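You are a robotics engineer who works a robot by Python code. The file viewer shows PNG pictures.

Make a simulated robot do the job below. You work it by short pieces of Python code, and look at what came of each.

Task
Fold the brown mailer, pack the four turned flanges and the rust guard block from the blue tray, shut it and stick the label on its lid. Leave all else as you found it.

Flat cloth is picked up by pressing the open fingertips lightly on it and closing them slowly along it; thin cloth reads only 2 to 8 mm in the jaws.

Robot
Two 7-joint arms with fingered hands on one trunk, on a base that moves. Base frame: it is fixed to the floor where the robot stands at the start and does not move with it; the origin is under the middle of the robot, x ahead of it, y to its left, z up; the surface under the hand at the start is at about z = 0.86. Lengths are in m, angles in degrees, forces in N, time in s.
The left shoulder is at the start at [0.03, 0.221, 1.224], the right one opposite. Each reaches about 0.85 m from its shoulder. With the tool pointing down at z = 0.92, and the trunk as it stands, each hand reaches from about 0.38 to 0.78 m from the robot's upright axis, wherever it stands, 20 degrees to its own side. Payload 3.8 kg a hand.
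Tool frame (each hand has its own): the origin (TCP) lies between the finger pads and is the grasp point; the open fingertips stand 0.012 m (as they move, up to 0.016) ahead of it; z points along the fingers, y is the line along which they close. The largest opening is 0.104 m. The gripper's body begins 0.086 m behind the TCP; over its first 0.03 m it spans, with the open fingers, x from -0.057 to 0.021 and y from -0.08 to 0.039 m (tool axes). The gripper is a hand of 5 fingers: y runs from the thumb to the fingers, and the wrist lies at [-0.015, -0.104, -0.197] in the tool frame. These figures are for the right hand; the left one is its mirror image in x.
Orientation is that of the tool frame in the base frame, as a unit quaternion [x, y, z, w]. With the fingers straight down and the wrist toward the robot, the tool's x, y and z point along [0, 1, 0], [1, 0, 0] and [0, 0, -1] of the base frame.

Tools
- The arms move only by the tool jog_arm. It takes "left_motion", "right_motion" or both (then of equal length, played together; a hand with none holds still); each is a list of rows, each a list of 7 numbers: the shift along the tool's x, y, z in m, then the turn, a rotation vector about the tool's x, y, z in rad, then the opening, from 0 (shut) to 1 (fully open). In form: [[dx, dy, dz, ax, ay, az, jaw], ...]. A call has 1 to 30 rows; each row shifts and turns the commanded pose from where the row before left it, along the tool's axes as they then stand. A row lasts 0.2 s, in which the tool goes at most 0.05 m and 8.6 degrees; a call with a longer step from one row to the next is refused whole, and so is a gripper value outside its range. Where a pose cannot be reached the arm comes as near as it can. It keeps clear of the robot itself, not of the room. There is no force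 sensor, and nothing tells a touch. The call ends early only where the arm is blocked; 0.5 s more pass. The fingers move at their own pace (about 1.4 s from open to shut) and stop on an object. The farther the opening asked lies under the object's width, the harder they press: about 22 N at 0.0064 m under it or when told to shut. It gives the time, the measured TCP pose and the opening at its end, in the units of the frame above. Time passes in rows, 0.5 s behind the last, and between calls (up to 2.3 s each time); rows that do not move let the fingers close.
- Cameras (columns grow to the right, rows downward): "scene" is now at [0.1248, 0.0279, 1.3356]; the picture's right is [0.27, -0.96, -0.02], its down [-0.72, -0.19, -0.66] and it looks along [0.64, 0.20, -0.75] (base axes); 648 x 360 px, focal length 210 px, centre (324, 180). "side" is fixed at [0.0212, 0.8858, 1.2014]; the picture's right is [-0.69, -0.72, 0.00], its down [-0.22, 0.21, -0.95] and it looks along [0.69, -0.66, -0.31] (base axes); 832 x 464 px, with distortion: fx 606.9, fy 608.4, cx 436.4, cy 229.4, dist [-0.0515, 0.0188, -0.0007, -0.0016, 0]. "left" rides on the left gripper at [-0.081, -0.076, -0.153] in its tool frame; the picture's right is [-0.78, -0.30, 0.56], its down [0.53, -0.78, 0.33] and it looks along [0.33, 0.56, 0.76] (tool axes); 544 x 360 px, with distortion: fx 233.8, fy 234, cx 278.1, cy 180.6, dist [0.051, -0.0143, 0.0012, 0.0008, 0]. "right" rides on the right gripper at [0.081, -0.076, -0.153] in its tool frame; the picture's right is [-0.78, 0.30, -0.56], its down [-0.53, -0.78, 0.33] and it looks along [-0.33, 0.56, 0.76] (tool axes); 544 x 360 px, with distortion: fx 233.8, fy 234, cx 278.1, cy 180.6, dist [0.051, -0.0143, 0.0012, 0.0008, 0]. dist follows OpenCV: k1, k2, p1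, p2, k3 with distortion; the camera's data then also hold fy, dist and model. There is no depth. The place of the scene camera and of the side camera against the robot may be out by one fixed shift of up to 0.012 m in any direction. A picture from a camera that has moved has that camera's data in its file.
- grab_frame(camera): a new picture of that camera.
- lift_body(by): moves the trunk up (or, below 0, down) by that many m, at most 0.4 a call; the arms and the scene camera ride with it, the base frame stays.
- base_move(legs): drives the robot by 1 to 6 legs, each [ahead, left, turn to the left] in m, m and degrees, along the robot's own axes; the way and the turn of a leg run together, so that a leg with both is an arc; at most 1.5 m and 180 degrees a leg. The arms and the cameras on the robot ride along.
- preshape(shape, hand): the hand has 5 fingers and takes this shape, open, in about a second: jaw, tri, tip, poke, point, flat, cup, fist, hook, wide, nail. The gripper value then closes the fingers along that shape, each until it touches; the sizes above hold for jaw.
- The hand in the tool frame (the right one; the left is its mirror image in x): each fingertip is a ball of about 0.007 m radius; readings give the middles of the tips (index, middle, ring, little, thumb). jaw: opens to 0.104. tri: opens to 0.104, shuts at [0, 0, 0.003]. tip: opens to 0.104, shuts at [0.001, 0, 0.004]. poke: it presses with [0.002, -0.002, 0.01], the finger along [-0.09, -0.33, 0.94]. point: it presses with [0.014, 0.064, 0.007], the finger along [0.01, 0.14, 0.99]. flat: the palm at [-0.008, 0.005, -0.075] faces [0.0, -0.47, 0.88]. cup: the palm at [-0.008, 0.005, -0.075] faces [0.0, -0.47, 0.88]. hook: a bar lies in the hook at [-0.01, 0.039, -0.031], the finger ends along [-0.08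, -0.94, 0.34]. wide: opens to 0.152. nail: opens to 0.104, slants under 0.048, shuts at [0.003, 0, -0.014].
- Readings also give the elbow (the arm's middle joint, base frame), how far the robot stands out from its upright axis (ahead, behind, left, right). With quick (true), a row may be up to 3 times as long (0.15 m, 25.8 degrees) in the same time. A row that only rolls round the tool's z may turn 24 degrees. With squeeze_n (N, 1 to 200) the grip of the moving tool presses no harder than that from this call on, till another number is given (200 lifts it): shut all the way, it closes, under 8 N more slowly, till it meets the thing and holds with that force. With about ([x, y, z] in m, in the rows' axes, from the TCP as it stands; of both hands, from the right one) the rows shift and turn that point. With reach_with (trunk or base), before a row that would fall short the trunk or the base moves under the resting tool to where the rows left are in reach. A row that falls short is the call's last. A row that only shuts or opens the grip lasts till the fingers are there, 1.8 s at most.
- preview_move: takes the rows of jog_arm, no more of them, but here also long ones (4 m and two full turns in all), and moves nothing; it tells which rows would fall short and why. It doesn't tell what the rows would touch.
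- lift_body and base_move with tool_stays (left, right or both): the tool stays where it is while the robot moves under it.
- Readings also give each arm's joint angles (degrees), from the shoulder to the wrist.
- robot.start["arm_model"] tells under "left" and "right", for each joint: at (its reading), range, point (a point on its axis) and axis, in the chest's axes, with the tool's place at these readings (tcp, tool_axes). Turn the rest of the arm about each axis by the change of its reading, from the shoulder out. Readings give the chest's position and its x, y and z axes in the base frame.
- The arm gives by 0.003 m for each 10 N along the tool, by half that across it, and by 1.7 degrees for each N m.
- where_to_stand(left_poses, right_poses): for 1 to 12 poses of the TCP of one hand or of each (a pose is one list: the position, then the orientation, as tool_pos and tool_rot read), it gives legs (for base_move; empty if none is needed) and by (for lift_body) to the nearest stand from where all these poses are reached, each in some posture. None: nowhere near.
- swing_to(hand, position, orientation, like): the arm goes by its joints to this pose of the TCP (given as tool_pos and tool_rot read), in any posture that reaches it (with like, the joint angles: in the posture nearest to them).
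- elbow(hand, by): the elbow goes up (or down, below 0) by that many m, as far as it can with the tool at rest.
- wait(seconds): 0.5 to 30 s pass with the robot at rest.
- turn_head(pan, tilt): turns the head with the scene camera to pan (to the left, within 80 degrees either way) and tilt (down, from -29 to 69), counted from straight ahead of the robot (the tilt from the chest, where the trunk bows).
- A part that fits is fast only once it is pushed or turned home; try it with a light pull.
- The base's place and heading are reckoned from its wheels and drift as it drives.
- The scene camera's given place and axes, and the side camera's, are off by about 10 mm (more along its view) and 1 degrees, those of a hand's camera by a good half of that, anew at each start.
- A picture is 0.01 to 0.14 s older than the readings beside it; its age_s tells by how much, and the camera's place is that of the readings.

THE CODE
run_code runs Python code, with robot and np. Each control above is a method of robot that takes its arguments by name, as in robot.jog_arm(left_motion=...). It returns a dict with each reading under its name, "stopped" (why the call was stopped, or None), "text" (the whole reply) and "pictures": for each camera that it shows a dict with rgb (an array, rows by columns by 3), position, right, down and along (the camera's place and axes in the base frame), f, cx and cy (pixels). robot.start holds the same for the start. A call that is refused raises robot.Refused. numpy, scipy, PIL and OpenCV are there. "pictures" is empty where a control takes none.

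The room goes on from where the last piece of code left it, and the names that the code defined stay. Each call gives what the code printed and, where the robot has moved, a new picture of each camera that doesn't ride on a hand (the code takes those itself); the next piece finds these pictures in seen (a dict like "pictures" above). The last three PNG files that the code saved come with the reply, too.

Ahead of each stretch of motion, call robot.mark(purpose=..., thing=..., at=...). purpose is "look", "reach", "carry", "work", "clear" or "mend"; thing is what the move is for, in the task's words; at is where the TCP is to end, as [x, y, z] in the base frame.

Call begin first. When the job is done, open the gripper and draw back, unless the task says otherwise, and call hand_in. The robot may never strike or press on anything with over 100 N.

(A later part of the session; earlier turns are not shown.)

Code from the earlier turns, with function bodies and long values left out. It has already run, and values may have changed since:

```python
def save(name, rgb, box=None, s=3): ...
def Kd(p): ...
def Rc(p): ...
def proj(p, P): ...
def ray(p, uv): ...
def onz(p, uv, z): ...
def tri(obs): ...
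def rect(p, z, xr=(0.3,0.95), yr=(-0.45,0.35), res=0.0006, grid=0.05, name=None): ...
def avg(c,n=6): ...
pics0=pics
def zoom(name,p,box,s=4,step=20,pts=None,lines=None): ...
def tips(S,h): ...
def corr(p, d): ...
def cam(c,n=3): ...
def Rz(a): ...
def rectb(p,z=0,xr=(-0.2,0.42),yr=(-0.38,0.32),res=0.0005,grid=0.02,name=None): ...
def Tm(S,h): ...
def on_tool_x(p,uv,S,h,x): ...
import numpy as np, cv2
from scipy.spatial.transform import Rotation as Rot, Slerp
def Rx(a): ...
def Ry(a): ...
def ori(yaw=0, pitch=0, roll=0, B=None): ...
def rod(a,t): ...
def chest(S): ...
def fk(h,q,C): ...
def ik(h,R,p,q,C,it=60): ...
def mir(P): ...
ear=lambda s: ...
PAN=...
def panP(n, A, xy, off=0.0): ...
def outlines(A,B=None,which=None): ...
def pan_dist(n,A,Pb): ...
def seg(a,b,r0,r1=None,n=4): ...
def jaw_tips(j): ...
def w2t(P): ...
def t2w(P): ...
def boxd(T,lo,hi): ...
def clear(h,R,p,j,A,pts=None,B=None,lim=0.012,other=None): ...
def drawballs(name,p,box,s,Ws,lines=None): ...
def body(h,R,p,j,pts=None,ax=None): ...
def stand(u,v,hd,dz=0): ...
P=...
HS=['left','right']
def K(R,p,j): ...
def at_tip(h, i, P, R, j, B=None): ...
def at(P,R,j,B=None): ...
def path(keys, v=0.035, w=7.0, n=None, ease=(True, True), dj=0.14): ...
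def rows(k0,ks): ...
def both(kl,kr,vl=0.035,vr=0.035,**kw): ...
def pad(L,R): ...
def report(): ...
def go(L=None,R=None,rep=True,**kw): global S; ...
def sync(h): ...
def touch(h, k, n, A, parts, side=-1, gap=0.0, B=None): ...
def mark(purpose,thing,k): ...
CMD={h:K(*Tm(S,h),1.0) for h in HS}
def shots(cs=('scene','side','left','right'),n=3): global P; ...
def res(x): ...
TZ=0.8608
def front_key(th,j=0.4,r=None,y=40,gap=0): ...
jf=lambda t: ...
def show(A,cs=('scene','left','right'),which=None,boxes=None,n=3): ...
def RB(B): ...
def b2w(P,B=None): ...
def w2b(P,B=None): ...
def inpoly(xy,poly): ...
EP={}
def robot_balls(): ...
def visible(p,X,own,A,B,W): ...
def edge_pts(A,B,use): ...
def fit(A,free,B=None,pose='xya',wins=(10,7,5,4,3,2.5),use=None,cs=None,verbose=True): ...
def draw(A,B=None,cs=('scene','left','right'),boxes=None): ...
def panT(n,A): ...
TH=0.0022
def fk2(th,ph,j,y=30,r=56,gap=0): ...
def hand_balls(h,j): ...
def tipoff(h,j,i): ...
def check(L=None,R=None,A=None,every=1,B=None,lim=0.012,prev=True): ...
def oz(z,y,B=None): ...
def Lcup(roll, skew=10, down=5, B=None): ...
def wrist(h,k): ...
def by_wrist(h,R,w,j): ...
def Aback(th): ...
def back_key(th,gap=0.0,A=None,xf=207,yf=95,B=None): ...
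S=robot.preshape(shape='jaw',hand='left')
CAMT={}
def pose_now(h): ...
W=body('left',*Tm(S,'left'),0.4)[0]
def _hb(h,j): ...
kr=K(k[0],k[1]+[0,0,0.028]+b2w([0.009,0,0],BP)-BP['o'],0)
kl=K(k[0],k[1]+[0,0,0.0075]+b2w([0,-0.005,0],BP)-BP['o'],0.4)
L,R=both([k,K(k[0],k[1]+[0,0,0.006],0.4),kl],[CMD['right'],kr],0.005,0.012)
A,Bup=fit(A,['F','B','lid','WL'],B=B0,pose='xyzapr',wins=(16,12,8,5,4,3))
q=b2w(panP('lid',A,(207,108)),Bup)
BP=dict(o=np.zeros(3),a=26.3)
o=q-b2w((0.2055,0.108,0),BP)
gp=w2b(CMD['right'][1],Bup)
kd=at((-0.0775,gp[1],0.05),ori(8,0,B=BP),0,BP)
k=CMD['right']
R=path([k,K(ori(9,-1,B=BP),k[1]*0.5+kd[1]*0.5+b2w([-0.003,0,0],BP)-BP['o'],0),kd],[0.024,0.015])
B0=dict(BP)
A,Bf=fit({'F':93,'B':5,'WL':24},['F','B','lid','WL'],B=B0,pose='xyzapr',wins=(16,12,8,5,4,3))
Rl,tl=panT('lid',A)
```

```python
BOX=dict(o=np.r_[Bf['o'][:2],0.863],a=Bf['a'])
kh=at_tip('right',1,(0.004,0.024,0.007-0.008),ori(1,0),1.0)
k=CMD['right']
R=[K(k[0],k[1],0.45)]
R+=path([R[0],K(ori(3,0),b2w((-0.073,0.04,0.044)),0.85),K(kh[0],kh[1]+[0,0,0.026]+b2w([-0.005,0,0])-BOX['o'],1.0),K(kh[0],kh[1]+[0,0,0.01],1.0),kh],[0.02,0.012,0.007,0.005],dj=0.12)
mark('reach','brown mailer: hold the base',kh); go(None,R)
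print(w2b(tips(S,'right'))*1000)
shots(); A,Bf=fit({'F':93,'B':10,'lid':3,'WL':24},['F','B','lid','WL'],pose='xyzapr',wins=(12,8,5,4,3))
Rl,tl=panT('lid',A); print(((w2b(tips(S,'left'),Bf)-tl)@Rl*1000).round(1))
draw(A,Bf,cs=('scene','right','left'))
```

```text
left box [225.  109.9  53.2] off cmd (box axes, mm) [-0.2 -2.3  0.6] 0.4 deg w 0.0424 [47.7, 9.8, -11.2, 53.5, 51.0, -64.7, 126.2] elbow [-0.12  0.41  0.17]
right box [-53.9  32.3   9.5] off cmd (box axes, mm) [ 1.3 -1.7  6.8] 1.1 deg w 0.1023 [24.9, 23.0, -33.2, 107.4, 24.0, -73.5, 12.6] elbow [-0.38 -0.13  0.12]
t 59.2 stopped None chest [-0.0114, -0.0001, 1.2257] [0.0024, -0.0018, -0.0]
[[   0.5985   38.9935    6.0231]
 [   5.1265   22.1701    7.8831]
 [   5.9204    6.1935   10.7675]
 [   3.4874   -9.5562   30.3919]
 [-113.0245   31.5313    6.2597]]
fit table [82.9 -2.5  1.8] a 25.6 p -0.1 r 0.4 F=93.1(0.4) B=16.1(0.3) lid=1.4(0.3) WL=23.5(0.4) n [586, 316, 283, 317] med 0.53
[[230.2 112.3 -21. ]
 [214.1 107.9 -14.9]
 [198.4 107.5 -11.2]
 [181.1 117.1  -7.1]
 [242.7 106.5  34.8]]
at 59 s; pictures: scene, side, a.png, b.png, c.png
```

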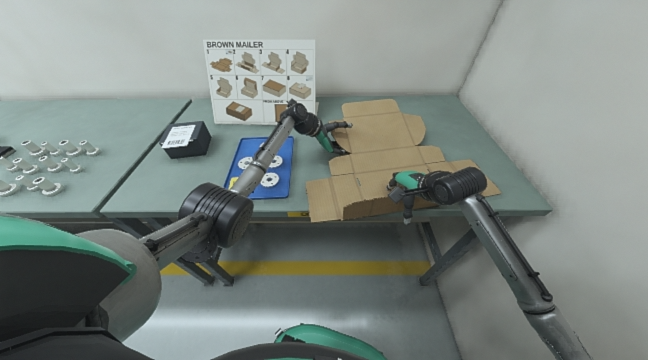

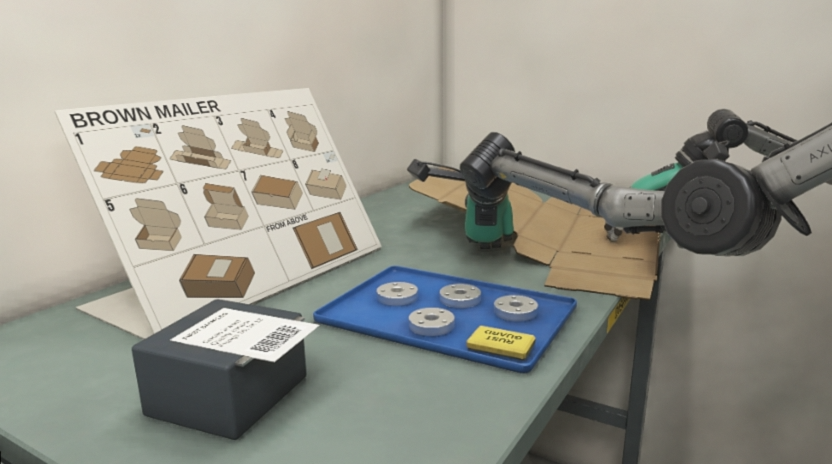

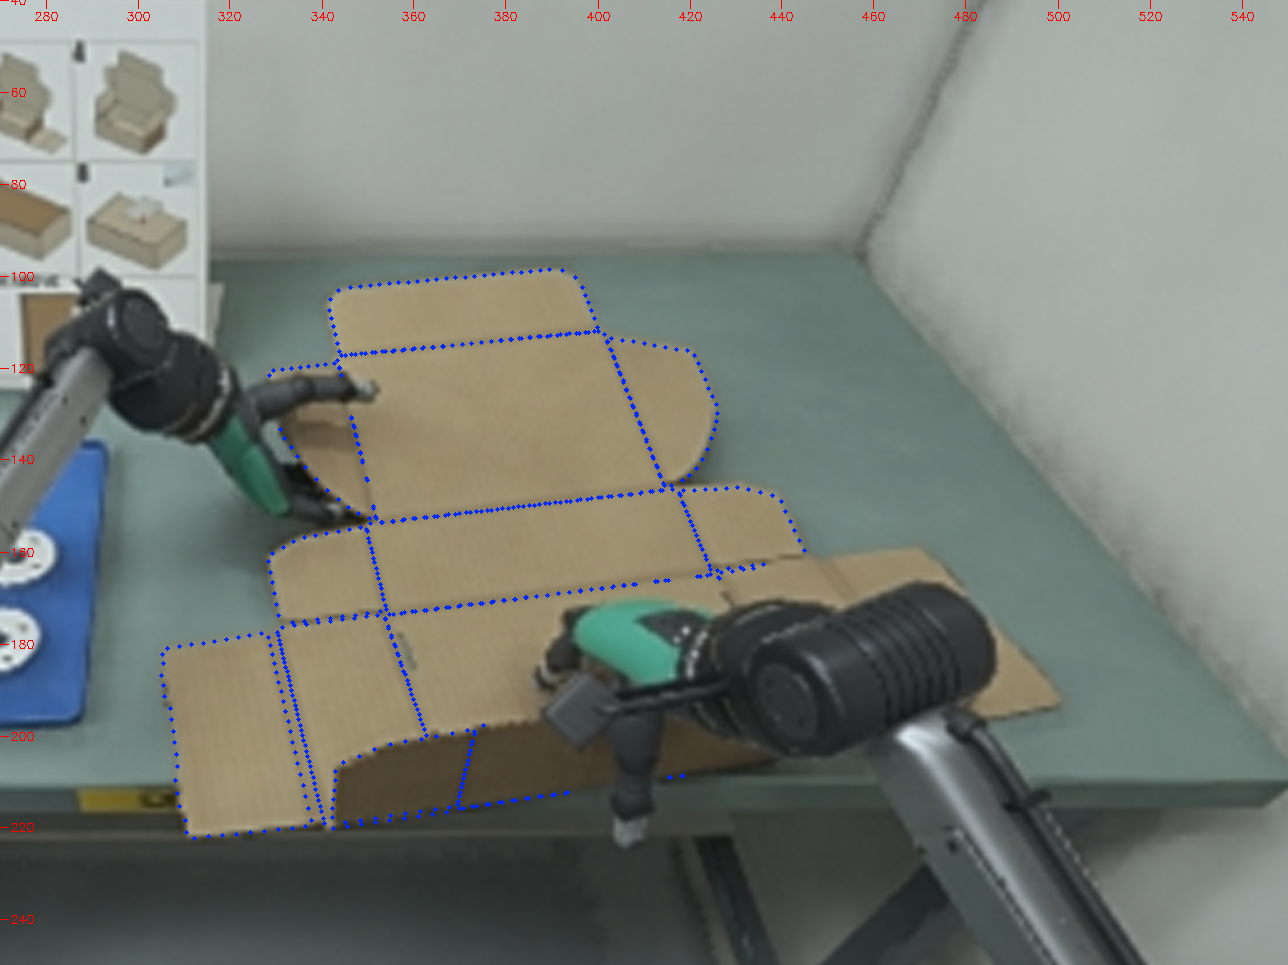

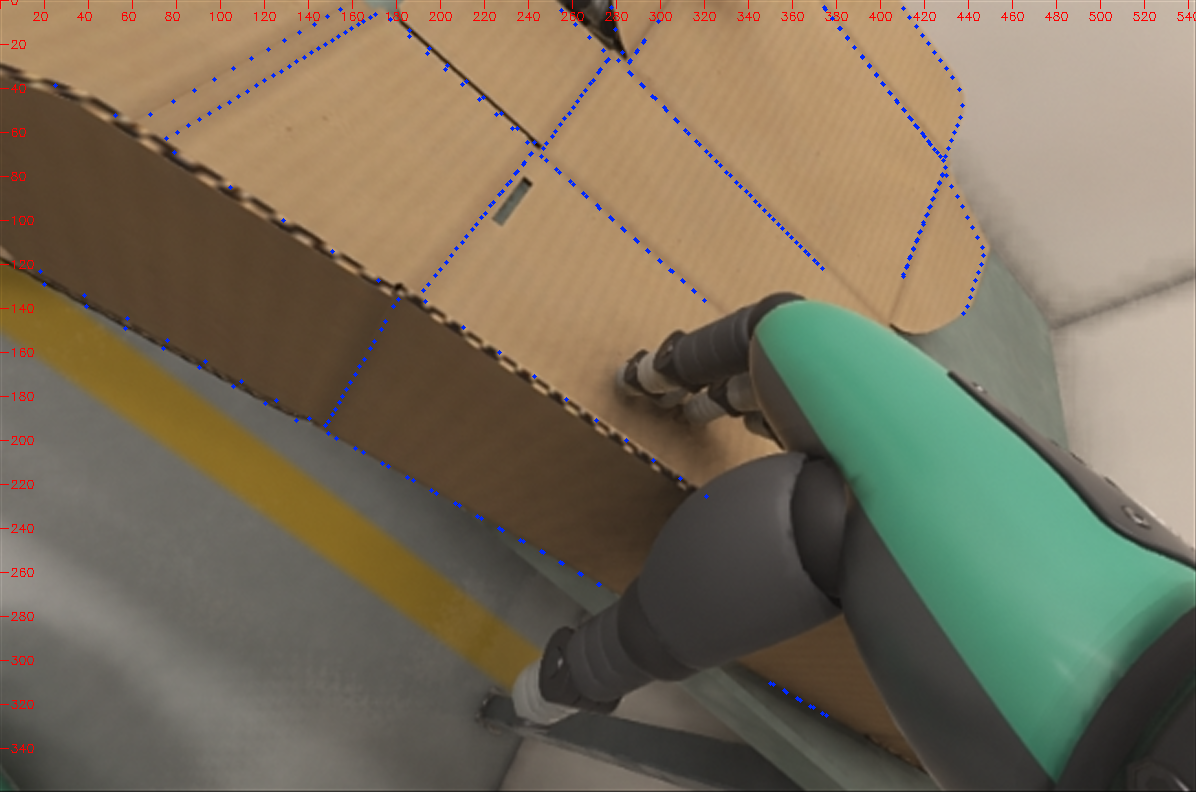

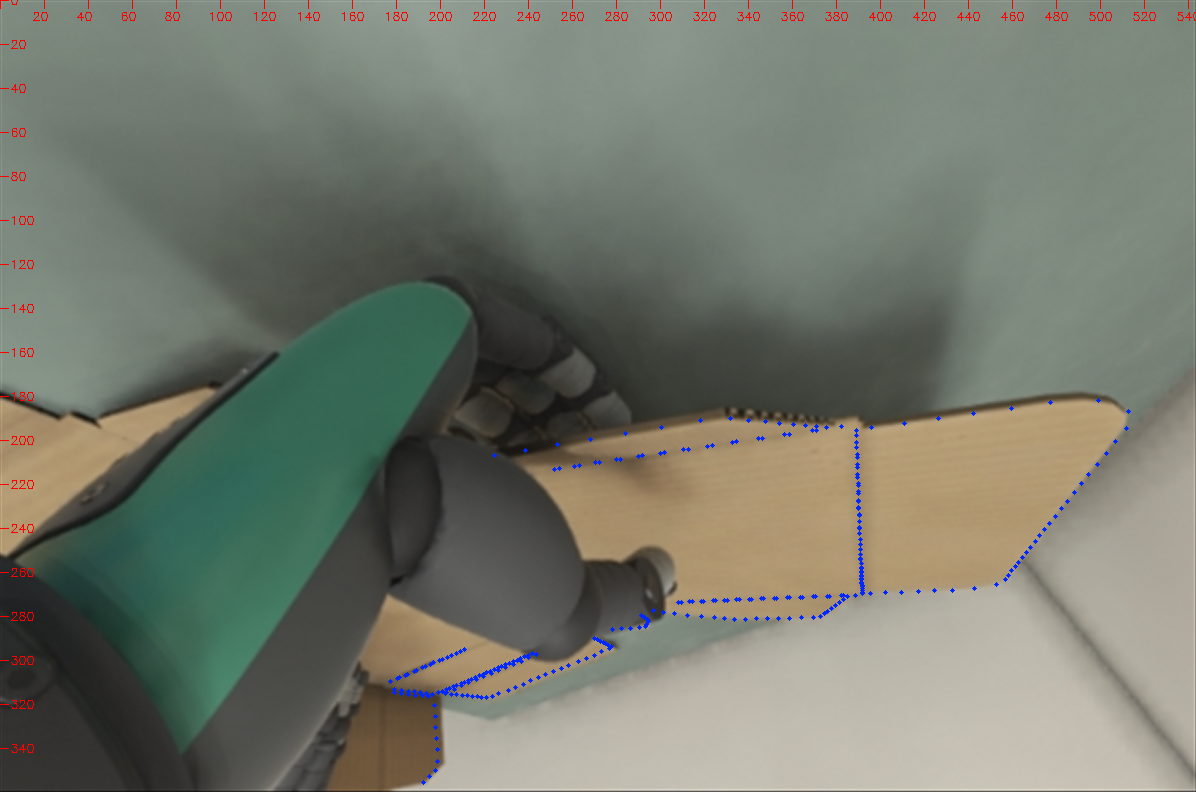

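```python
BOX=dict(o=np.r_[Bf['o'][:2],0.863],a=Bf['a'])
def Aback(th,lead=None): return {'F':93,'B':th,'lid':np.interp(th,[16,45,100,121],[1.5,10,12,9]) if lead is None else lead,'WL':24}
def back_key(th,lead=None,gap=0.0):
    A=Aback(th,lead); ang=th+A['lid']
    roll=np.interp(ang,[17,35,60,100,130],[0,24,52,86,104]); sk=np.interp(ang,[17,60,130],[14,14,12]); dn=np.interp(ang,[17,60,100,130],[6,2,2,8])
    k=at_tip('left',2,panP('lid',A,(198.5,105.5),-0.009),Lcup(roll,sk,dn),np.interp(ang,[17,100],[0.4,0.5]))
    k2=touch('left',k,'lid',A,['index','middle','ring'],gap=gap)
    return k2
ths=[21,29,38,47,56,65,74,83,92,101,109,116,120,121]
L=[back_key(t) for t in ths]
print(np.abs(rows(CMD['left'],L)).max(0), np.linalg.norm(rows(CMD['left'],L)[:,3:6],axis=1).round(3))
check(L,None,[Aback(t) for t in ths],lim=0.01)
```

```text
[0.0119 0.0264 0.0049 0.0165 0.0319 0.2407 0.5   ] [0.163 0.241 0.231 0.218 0.152 0.139 0.139 0.139 0.123 0.101 0.076 0.067 0.038 0.01 ]
0 l [215. 108.  69.] j0.41 [ 44.  11. -13.  62.  47. -62. 126.]  lid/little_tip -3, WL/little_tip -5
1 l [200. 106.  92.] j0.42 [ 37.  13. -16.  75.  40. -57. 126.]  lid/little_tip -2, WL/little_tip -4
2 l [179. 104. 112.] j0.43 [ 32.  14. -18.  86.  31. -51. 126.]  lid/little_tip -2, WL/little_tip -3
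3 l [157. 103. 128.] j0.45 [ 26.  15. -20.  94.  21. -45. 125.]  lid/little_tip -1, WL/little_tip -3
4 l [135. 101. 138.] j0.46 [ 22.  14. -21.  99.  12. -42. 124.]  lid/little_tip -1, WL/little_tip -3
5 l [113. 100. 146.] j0.47 [ 18.  14. -21. 104.   5. -39. 123.]  lid/little_tip -0, WL/little_tip -4
6 l [ 89.  99. 150.] j0.48 [ 14.  13. -22. 107.  -3. -34. 121.]  lid/ring_tip 0, WL/little_tip -4
7 l [ 65.  98. 150.] j0.49 [  9.  11. -22. 110. -12. -29. 119.]  lid/ring_tip 0, WL/little_tip -4
8 l [ 42.  97. 147.] j0.50 [  4.   9. -23. 111. -19. -24. 117.]  lid/ring_tip 0, WL/little_tip -4
9 l [ 21.  96. 141.] j0.50 [  1.   8. -23. 113. -25. -21. 114.]  lid/ring_tip 0, WL/little_tip -4
10 l [  4.  95. 135.] j0.50 [ -2.   7. -24. 114. -29. -18. 113.]  lid/ring_tip -0, WL/little_tip -4, OTHER/thumb_tip 38
11 l [-10.  95. 127.] j0.50 [ -5.   6. -24. 114. -33. -15. 111.]  lid/ring_tip -0, WL/little_tip -4, OTHER/thumb_tip 30
12 l [-18.  95. 122.] j0.50 [ -6.   5. -23. 114. -35. -13. 110.]  lid/ring_tip 0, WL/little_tip -4, OTHER/thumb_tip 27
13 l [-19.  95. 120.] j0.50 [ -7.   5. -23. 114. -36. -13. 109.]  lid/ring_tip -0, WL/little_tip -4, OTHER/thumb_tip 27
13 r [-57.  34.   3.] j1.00   table/middle_tip -6, base/middle_tip -8, F/thumb 3, OTHER/palm 27
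every row is in reach
at 59 s; pictures: scene, side
```

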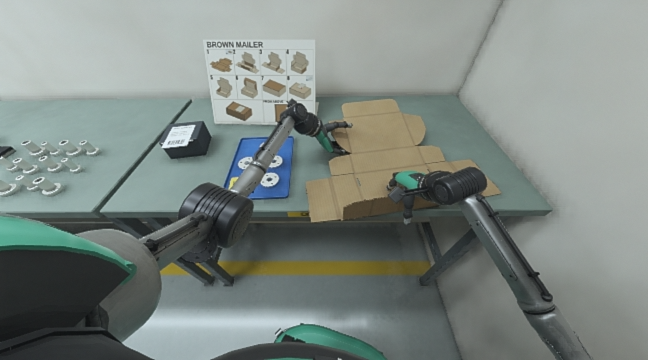

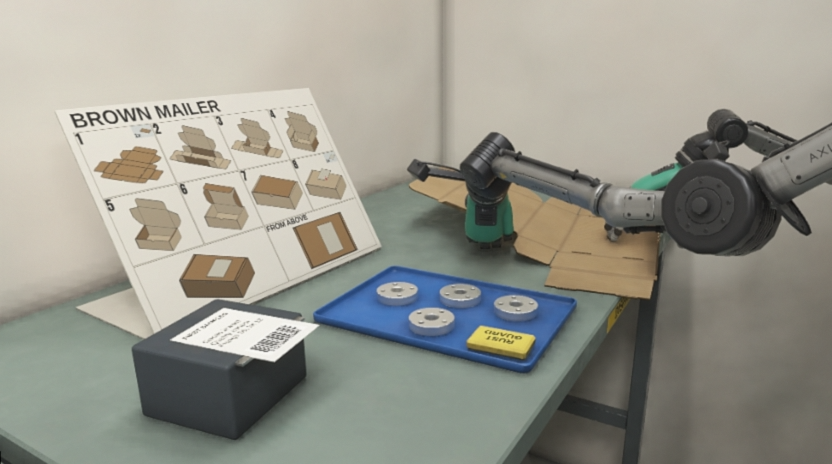

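```python
L=path([CMD['left']]+[back_key(t) for t in [24,38,56,74,92,109,121]],0.024,w=7.5)
mark('work','brown mailer: back wall',L[-1]); go(L,None)
shots(n=1); A,Bf=fit(Aback(118),['B','lid','WL','T'],pose='xyzapr',wins=(20,16,12,8,5,4,3))
Rl,tl=panT('lid',A); print(((w2b(tips(S,'left'),Bf)-tl)@Rl*1000).round(1))
draw(A,Bf,cs=('scene','right','side'))
```

```text
left box [-20.6  93.4 121.5] off cmd (box axes, mm) [-1.2 -1.3  1.1] 0.3 deg w 0.0505 [-5.4, 8.4, -25.7, 114.2, -43.3, -14.6, 119.6] elbow [-0.36  0.46  0.07]
right box [-55.1  32.    9.6] off cmd (box axes, mm) [ 1.7 -2.   6.9] 1.4 deg w 0.103 [24.8, 23.0, -33.2, 107.5, 23.9, -73.2, 12.6] elbow [-0.37 -0.13  0.11]
t 63.1 stopped None chest [-0.0108, -0.0007, 1.225] [0.0024, -0.0018, -0.0]
fit table [85.6 -3.6  1.8] a 25.7 p -1.0 r 0.2 B=131.1(0.2) lid=-9.9(0.3) WL=27.5(0.7) T=9.3(0.4) n [354, 489, 72, 118] med 0.53
[[232.8  95.9 -25.4]
 [216.9  98.8 -18.7]
 [202.6 105.9 -14.8]
 [190.4 120.1 -10.9]
 [247.5  87.2  39.7]]
at 63 s; pictures: scene, side, a.png, b.png, c.png
```

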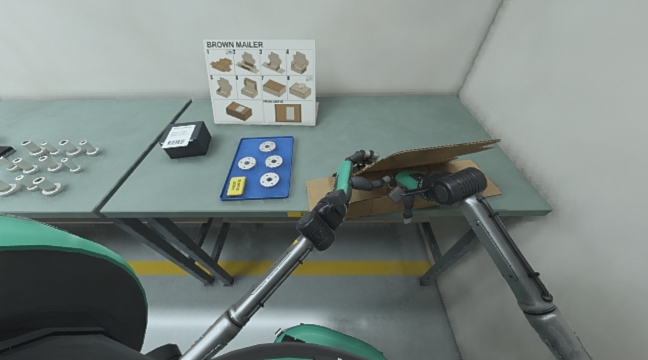

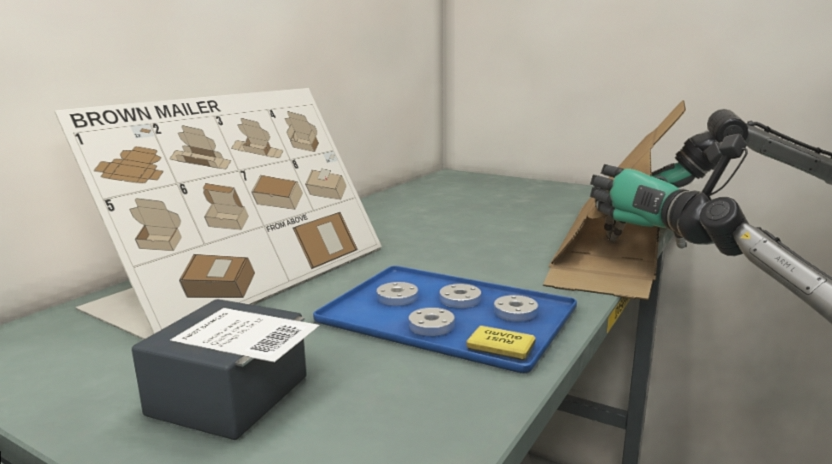

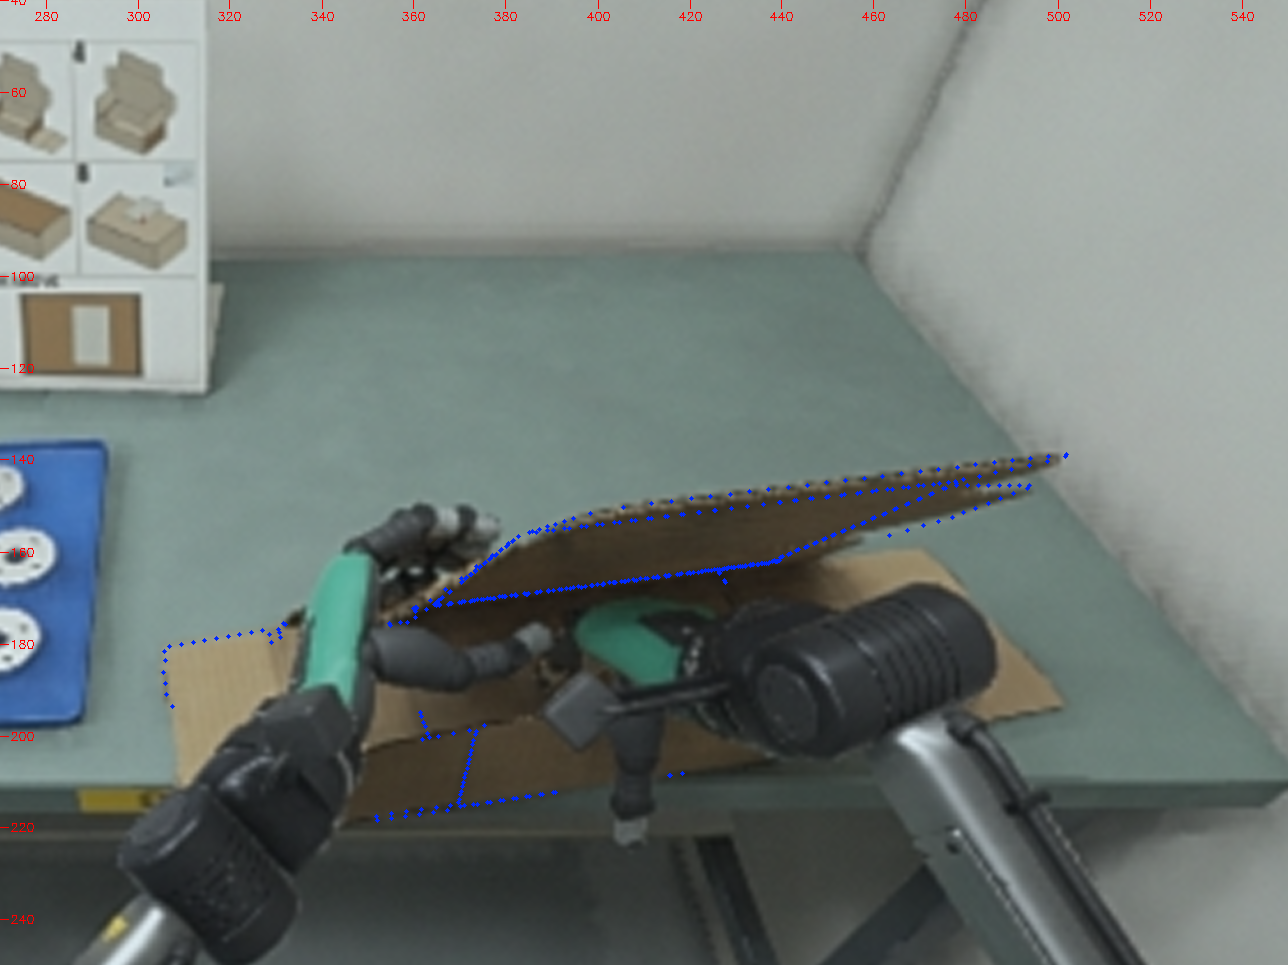

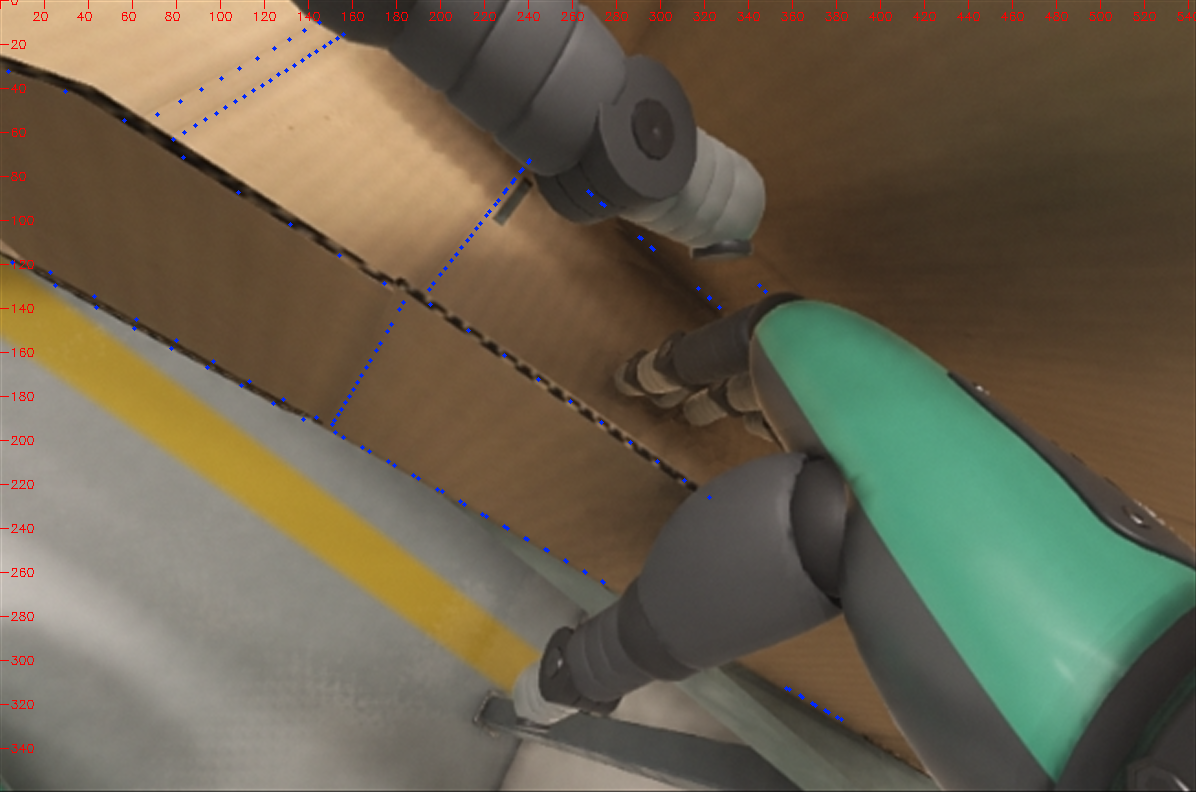

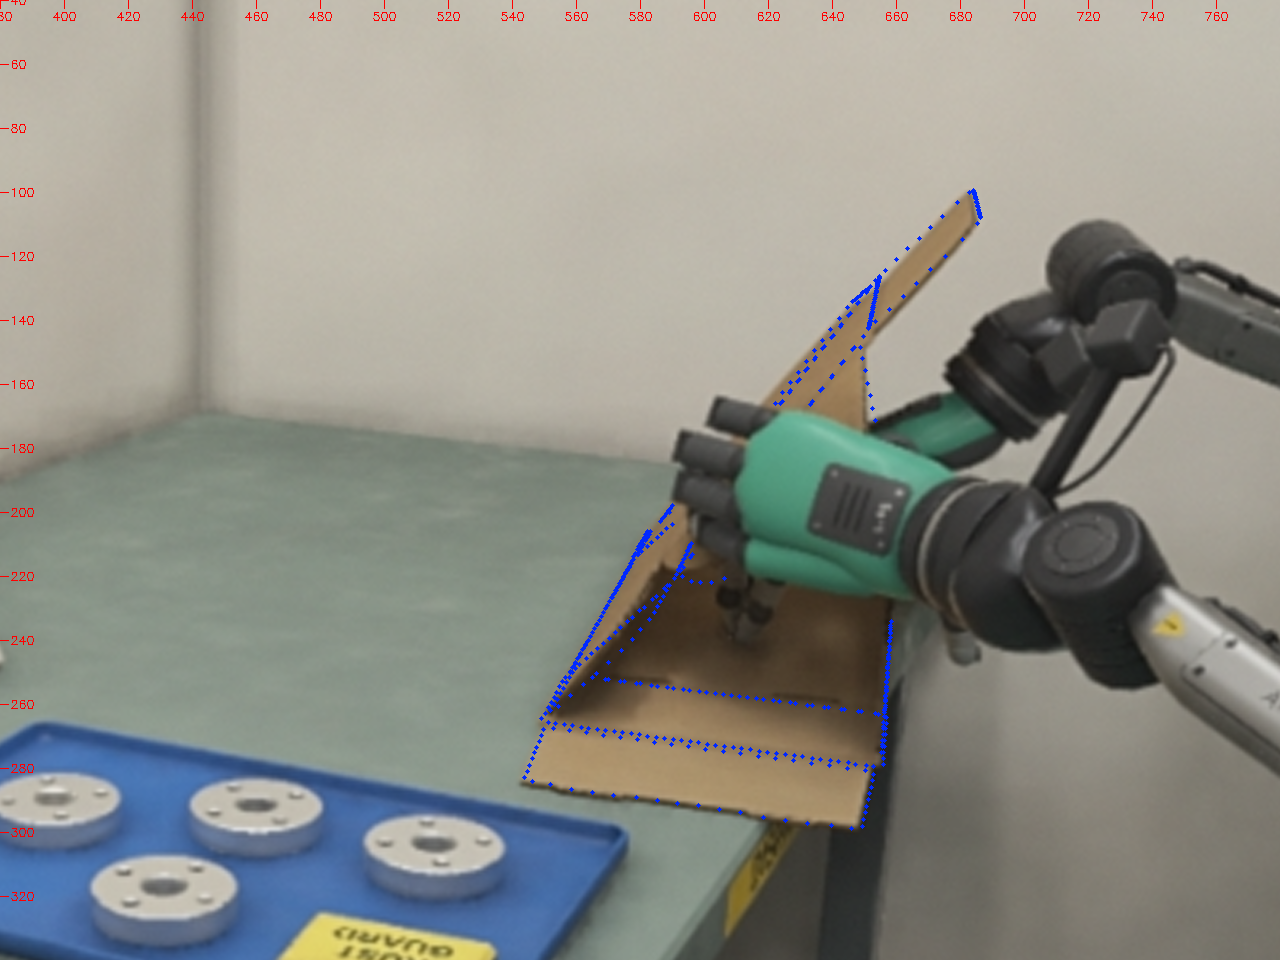

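```python
def ease_key(th):
    A=Aback(th,0); k=at_tip('left',2,panP('lid',A,(198.5,107),-0.009),Lcup(np.interp(th,[76,121],[84,104]),13,np.interp(th,[76,121],[4,8])),0.55)
    return touch('left',k,'lid',A,['index','middle','ring','little'])
L=path([CMD['left'],ease_key(108),ease_key(92),ease_key(75)],0.024)
mark('clear','brown mailer: back wall',L[-1]); go(L,None)
shots(); A,Bf=fit({'F':93,'B':84,'WL':24},['B','lid','WL','T','WR'],pose='xya',wins=(24,20,16,12,8,5,4,3))
Rl,tl=panT('lid',A); print(((w2b(tips(S,'left'),Bf)-tl)@Rl*1000).round(1))
draw(A,Bf,cs=('scene','left','side'))
```

```text
left box [ 92.7  96.3 142.4] off cmd (box axes, mm) [-1.3 -1.   1.6] 0.3 deg w 0.0564 [14.7, 16.3, -25.8, 104.4, -14.5, -27.8, 125.8] elbow [-0.24  0.47  0.09]
right box [-55.1  32.8   9.7] off cmd (box axes, mm) [ 1.7 -1.2  7. ] 1.4 deg w 0.1024 [24.8, 23.0, -33.2, 107.4, 23.9, -73.1, 12.6] elbow [-0.38 -0.13  0.11]
t 65.0 stopped None chest [-0.0108, -0.0007, 1.2252] [0.0024, -0.0018, -0.0]
fit table [84.7 -3.8  2.2] a 25.5 p 0.0 r 0.0 B=79.7(0.2) lid=-0.4(0.4) WL=24.8(0.5) T=-2.4(0.6) WR=-1.5(0.3) n [497, 466, 302, 217] med 0.61
[[230.9 102.  -20.5]
 [213.6 103.7 -23. ]
 [198.5 108.  -23. ]
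 [183.4 120.4 -23.3]
 [219.3  86.2  49.3]]
at 65 s; pictures: scene, side, a.png, b.png, c.png
```

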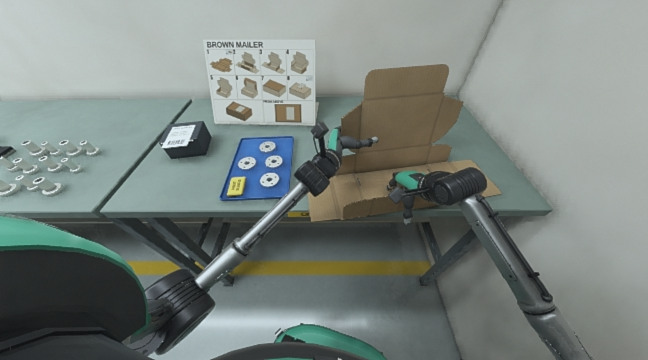

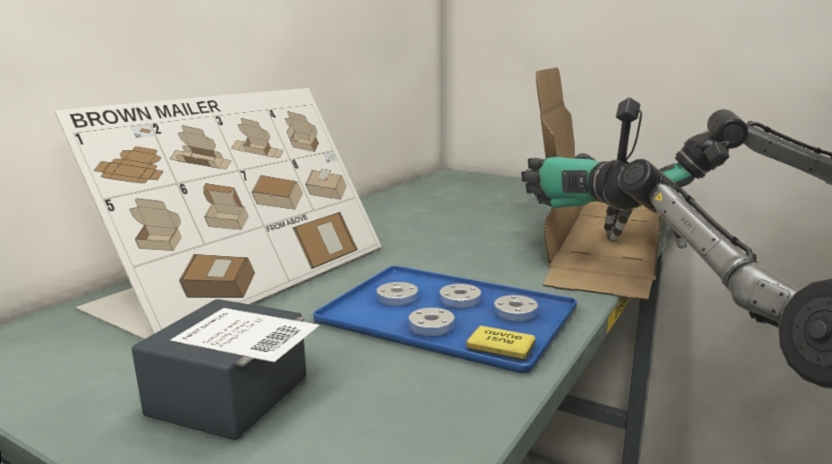

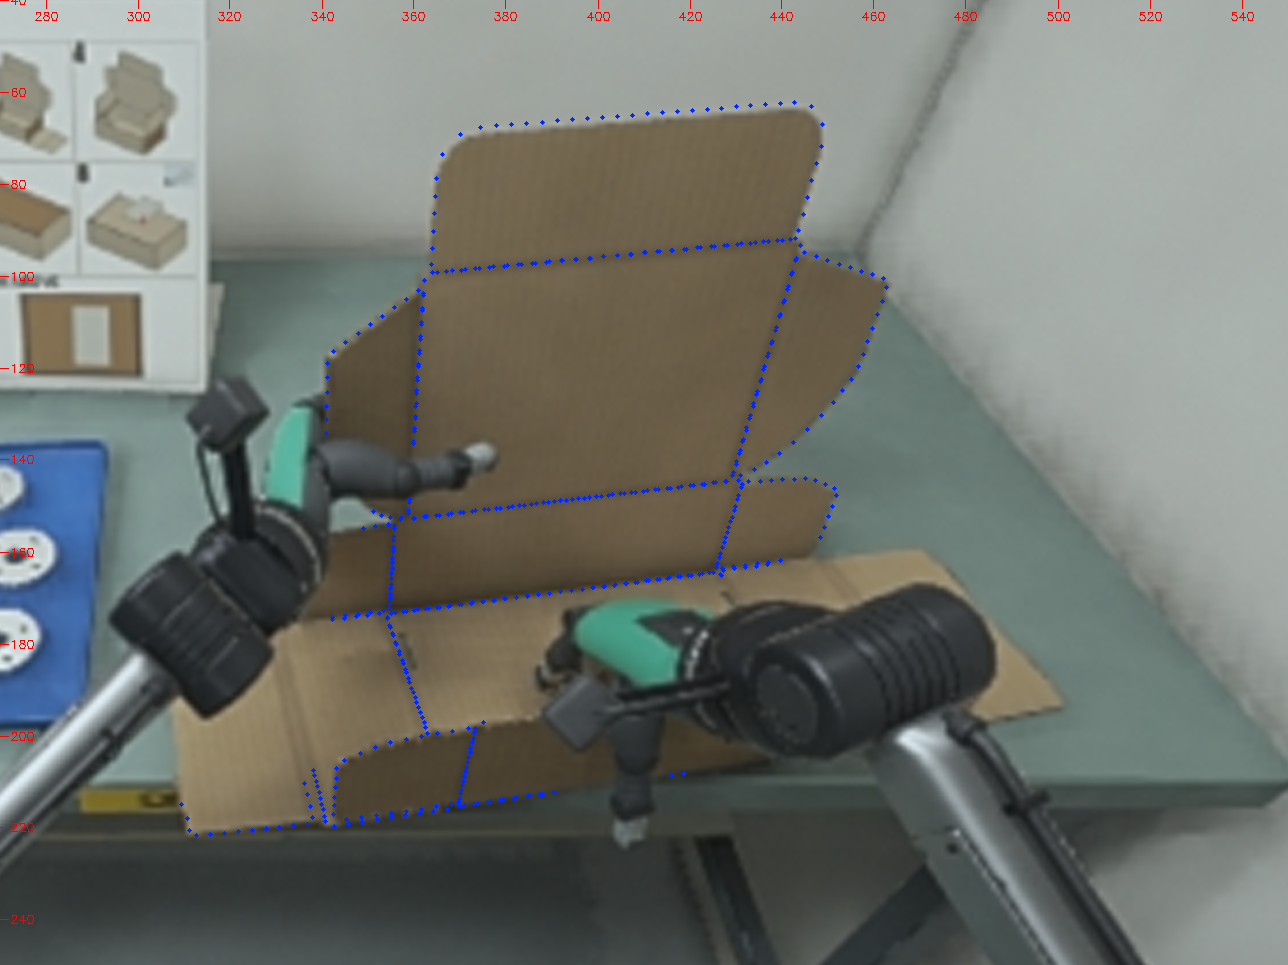

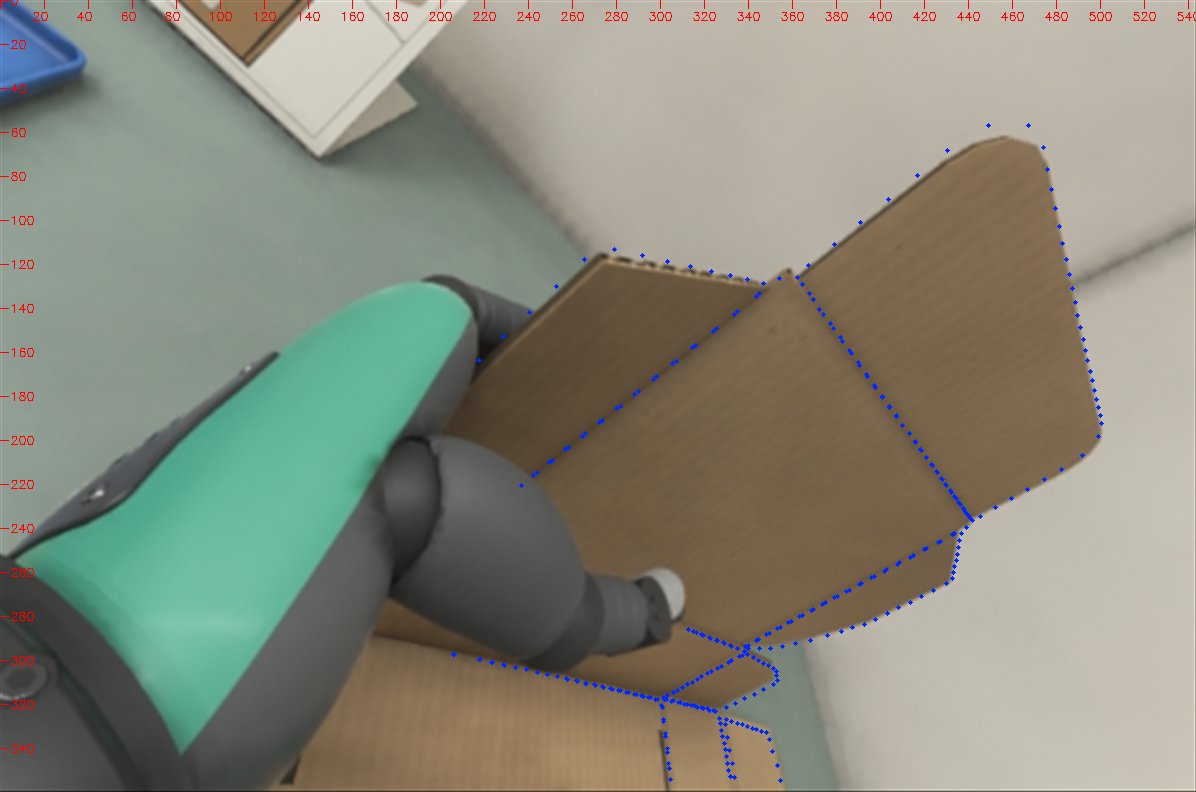

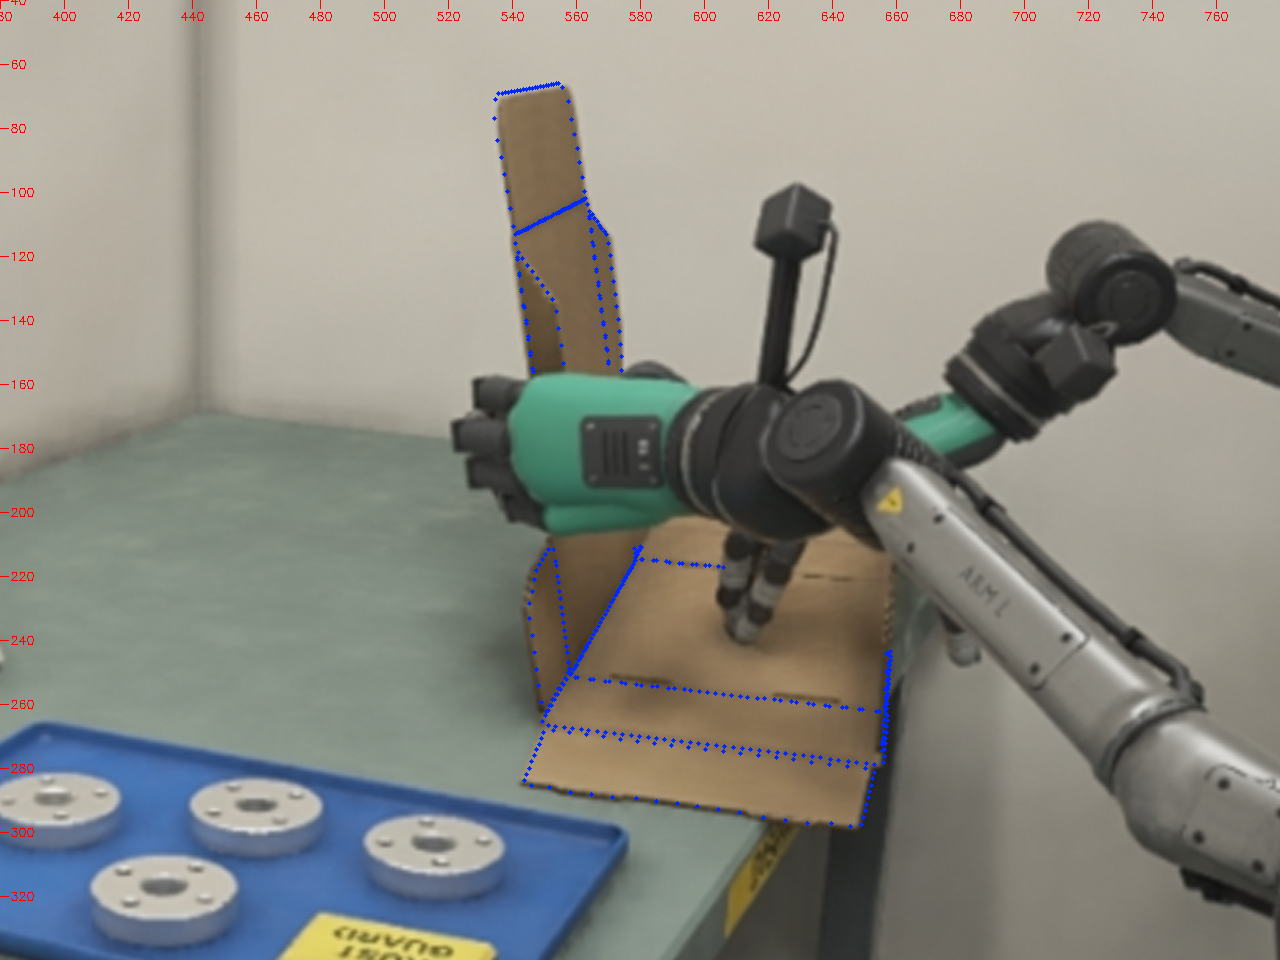

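```python
BOX=dict(o=np.r_[Bf['o'][:2],0.863],a=Bf['a'])
PAN['T']=('lid',(310,0),(0,-1),[(310,-108),(360,-107),(373,-102),(378,-89),(378,89),(373,102),(360,107),(310,108)])
def mkEP(n):
    o=np.array(PAN[n][3],float); pts=[]
    for a,b in zip(o,np.roll(o,-1,0)):
        l=np.linalg.norm(b-a)
        if l<9: continue
        m=max(1,int(l/8))
        for s in (np.arange(m)+0.5)/m: pts.append(np.r_[a+(b-a)*s,(b-a)/l])
    EP[n]=np.array(pts)
mkEP('T')
def pan_dist(n,A,Pb):
    R,t=panT(n,A); L=(Pb-t)@R; poly=np.array(PAN[n][3],float)/1000; a=poly; d=np.roll(poly,-1,0)-a
    w=L[:,None,:2]-a; s=np.clip((w*d).sum(-1)/(d*d).sum(-1),0,1); d2=np.linalg.norm(w-s[...,None]*d,axis=-1).min(1)
    d2=np.where(inpoly(L[:,:2],poly),0,d2)
    return np.hypot(d2,L[:,2]+TH/2)-TH/2
A0={'F':93,'B':80,'WL':24}
kh2=at_tip('right',1,(0.003,-0.03,0.007-0.0095),ori(10,0),1.0)
qR=ik('right',kh2[0],kh2[1],S['right_joint angles'],chest(S)); WRH=body('right',*kh2,qR[3])[0]; print(qR[0],clear('right',*kh2,A0,qR[3]))
def margin(h,k,A,skip,other):
    W,lab=body(h,*k); Pb=w2b(W[:,:3]); best=(1,'')
    tipm=np.array([l.split('_')[0] in ('index','middle','ring','little','thumb') for l in lab])
    D={n:pan_dist(n,A,Pb)-W[:,3] for n in PAN}
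    for n in skip: D[n]=np.where(tipm,1,D[n])
    T=w2t(W[:,:3]); D['table']=boxd(T,(0,-0.4,-0.07),(0.66,2,0))-W[:,3]; D['tray']=boxd(T,(0.03,0.32,0),(0.35,0.545,0.016))-W[:,3]; D['wall']=T[:,1]+0.415-W[:,3]-0.02
    D['other']=(np.linalg.norm(W[:,None,:3]-other[None,:,:3],axis=2)-other[None,:,3]).min(1)-W[:,3]-0.015
    for n,d in D.items():
        i=d.argmin()
        if d[i]<best[0]: best=(d[i],n+'/'+lab[i])
    return best
FING=['index','middle','ring','little','thumb']
def ear_key(h,n,th,A,R,j=0.06,r=58,zf=42,tip=0,gap=0.0):
    A=dict(A); A[n]=th; sx=1 if n[0]=='B' else -1; sy=1 if n[1]=='L' else -1
    k=at_tip(h,tip,panP(n,A,(sx*(79.5+zf),sy*(120.5+r)),-0.009),R,j)
    return touch(h,k,n,A,FING,gap=gap),A
def contact(h,k,n,A):
    W,lab=body(h,*k); Pb=w2b(W[:,:3]); d=pan_dist(n,A,Pb)-W[:,3]; i=d.argmin(); R,t=panT(n,A)
    return lab[i],(((Pb[i]-t)@R)[:2]*1000).round(0)
for n,Ab,rr in (('BL',A0,52),('FL',dict(A0,BL=87),48)):
    out=[]
    for yaw in (-20,-35,-50,-65):
        for pit in (10,25,40):
            for ro in (0,-15,-30):
                R=ori(yaw,pit,ro); ms=[]
                for th in (0,45,90,125):
                    k,A_=ear_key('left',n,th,Ab,R,r=rr if th<60 else 58); ms.append(margin('left',k,A_,[n],WRH))
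                out.append((min(ms)[0],yaw,pit,ro,[(round(m[0]*1000),m[1]) for m in ms]))
    for o in sorted(out,reverse=True)[:7]: print(n,o[1:])
```

```text
[ 28.7323  29.7229 -30.1297  99.4243  40.7172 -68.4451  -3.5769] table/middle_tip -7, base/index_tip -8, F/thumb 2
BL (-20, 25, -30, [(14, 'table/ring_tip'), (25, 'OL/ring_tip'), (24, 'WL/middle'), (15, 'WL/ring')])
BL (-35, 40, -15, [(13, 'table/thumb_tip'), (24, 'OL/thumb_tip'), (25, 'WL/ring'), (11, 'FL/wrist')])
BL (-50, 40, 0, [(17, 'table/thumb_tip'), (18, 'WL/middle'), (17, 'WL/ring'), (11, 'WL/little')])
BL (-35, 40, -30, [(13, 'table/thumb_tip'), (23, 'OL/thumb_tip'), (26, 'WL/middle'), (10, 'FL/wrist')])
BL (-35, 40, 0, [(14, 'table/thumb_tip'), (22, 'WL/middle'), (24, 'WL/ring'), (9, 'FL/wrist')])
BL (-35, 25, 0, [(18, 'table/thumb_tip'), (15, 'WL/middle'), (14, 'WL/ring'), (8, 'other/cam')])
BL (-35, 25, -15, [(18, 'table/thumb_tip'), (22, 'WL/index'), (14, 'WL/ring'), (8, 'WL/ring')])
FL (-35, 40, -30, [(23, 'OL/ring_tip'), (17, 'OL/thumb_tip'), (16, 'OL/thumb_tip'), (6, 'BL/ring')])
FL (-35, 40, 0, [(35, 'OL/thumb_tip'), (19, 'OL/thumb_tip'), (17, 'OL/thumb_tip'), (3, 'F/thumb')])
FL (-35, 40, -15, [(31, 'OL/ring_tip'), (17, 'OL/thumb_tip'), (16, 'OL/thumb_tip'), (3, 'F/thumb')])
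FL (-35, 25, 0, [(38, 'OL/middle_tip'), (23, 'OL/thumb_tip'), (14, 'BL/middle'), (3, 'F/thumb')])
FL (-20, 25, -30, [(25, 'OL/ring_tip'), (19, 'OL/ring_tip'), (18, 'OL/ring_tip'), (2, 'F/thumb')])
FL (-20, 40, 0, [(31, 'OL/thumb_tip'), (19, 'OL/thumb_tip'), (17, 'OL/thumb_tip'), (2, 'F/thumb')])
FL (-50, 40, 0, [(38, 'OL/thumb_tip'), (19, 'OL/thumb_tip'), (14, 'BL/middle_tip'), (2, 'BL/little_tip')])
at 65 s; pictures: none, as the robot has not moved
```

```python
def sh(k,d,j=None,R=None,B=None): return K(k[0] if R is None else R,k[1]+Rz((B or BOX)['a'])@np.array(d,float),k[2] if j is None else j)
def slerp(Ra,Rb,s): return Slerp([0,1],Rot.from_matrix([Ra,Rb]))(s).as_matrix()
RB_=ori(-45,35,-8)
def bl(th,gap=0.0): 
    Ab=dict(A0); Ab['B']=80+np.interp(th,[0,35,90,128],[0,6,0,-4])
    return ear_key('left','BL',th,Ab,RB_,r=np.interp(th,[0,70],[48,57]),zf=np.interp(th,[0,70],[46,42]),gap=gap)
for th in (0,30,60,90,128):
    k,A_=bl(th); print(th,contact('left',k,'BL',A_),margin('left',k,A_,['BL'],WRH))
k=CMD['left']; ks=bl(0,0.008)[0]
k1=sh(k,(-0.012,0.07,0.0),0.5); k2=K(slerp(k[0],RB_,0.3),b2w((0.10,0.228,0.118)),0.3); k3=K(slerp(k[0],RB_,0.85),b2w((0.128,0.215,0.062)),0.06)
Lk=[k,k1,k2,k3,ks]
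r0=CMD['right']; Rk=[r0,sh(r0,(-0.003,-0.003,0.018)),sh(kh2,(-0.003,0.003,0.02)),sh(kh2,(0,0,0.009)),kh2]
L=path(Lk,[0.03,0.03,0.025,0.014],w=8); R=path(Rk,[0.01,0.02,0.008,0.005])
check(L,R,A0,every=2,lim=0.012)
```

```text
0 ('thumb', array([125., 203.])) (np.float64(0.020344996222947727), 'table/thumb_tip')
30 ('thumb', array([118., 203.])) (np.float64(0.023927243040354082), 'WL/index')
60 ('index_tip', array([122., 176.])) (np.float64(0.0159065214434269), 'WL/middle')
90 ('index_tip', array([121., 177.])) (np.float64(0.012714613360301831), 'WL/ring')
128 ('index_tip', array([121., 177.])) (np.float64(0.008358494402582699), 'WL/little')
0 l [ 89. 111. 141.] j0.55 [ 13.  18. -25. 106. -13. -27. 125.]  lid/index_tip 11, WL/index_tip 11
0 r [-59.  35.   8.] j1.00 [ 25.  23. -34. 107.  24. -75.  13.]  table/middle_tip -0, base/middle_tip -2, F/thumb 8
2 l [ 79. 156. 141.] j0.52 [  6.  24. -21. 113.  -9. -26. 124.]  
2 r [-62.  30.  21.] j1.00 [ 26.  24. -33. 108.  26. -76.  12.]  base/middle_tip 10
4 l [ 88. 194. 137.] j0.45 [  4.  32. -18. 115.  -3. -23. 122.]  
4 r [-62. -16.  21.] j1.00 [ 28.  29. -29. 104.  38. -72.   0.]  base/middle_tip 10
6 l [ 99. 225. 123.] j0.33 [  5.  45. -19. 113.  -1. -17. 116.]  
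6 r [-57. -29.  13.] j1.00 [ 29.  29. -29. 101.  41. -70.  -3.]  table/middle_tip 5, base/middle_tip 2, F/thumb 7
8 l [102. 227. 110.] j0.25 [  9.  50. -24. 112.  -2. -17. 110.]  
8 r [-57. -29.   3.] j1.00 [ 29.  29. -30. 100.  40. -69.  -4.]  table/middle_tip -6, base/middle_tip -8, F/thumb 3
10 l [108. 224.  95.] j0.16 [ 16.  54. -32. 109.  -4. -16. 102.]  
10 r [-57. -29.   1.] j1.00 [ 29.  29. -30.  99.  41. -69.  -4.]  table/middle_tip -7, base/index_tip -8, F/thumb 2
12 l [118. 220.  79.] j0.09 [ 25.  56. -42. 106.  -4. -16.  94.]  
12 r [-57. -29.   1.] j1.00 [ 29.  30. -30.  99.  41. -69.  -4.]  table/middle_tip -7, base/index_tip -8, F/thumb 2
14 l [127. 215.  63.] j0.06 [ 32.  57. -49. 103.  -4. -16.  87.]  
14 r [-57. -29.   1.] j1.00 [ 29.  30. -30.  99.  41. -68.  -4.]  table/middle_tip -7, base/index_tip -8, F/thumb 2
16 l [131. 204.  49.] j0.06 [ 36.  55. -55. 100.  -5. -17.  81.]  
16 r [-57. -29.   1.] j1.00 [ 29.  30. -30.  99.  41. -68.  -4.]  table/middle_tip -7, base/index_tip -8, F/thumb 2
18 l [131. 185.  36.] j0.06 [ 39.  51. -59.  98.  -6. -19.  77.]  
18 r [-57. -29.   1.] j1.00 [ 29.  30. -30.  99.  41. -68.  -3.]  table/middle_tip -7, base/index_tip -8, F/thumb 2
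19 l [130. 180.  33.] j0.06 [ 40.  50. -59.  97.  -7. -20.  76.]  BL/thumb 8
19 r [-57. -29.   1.] j1.00 [ 29.  30. -30.  99.  41. -68.  -3.]  table/middle_tip -7, base/index_tip -8, F/thumb 2
every row is in reach
at 65 s; pictures: scene, side
```

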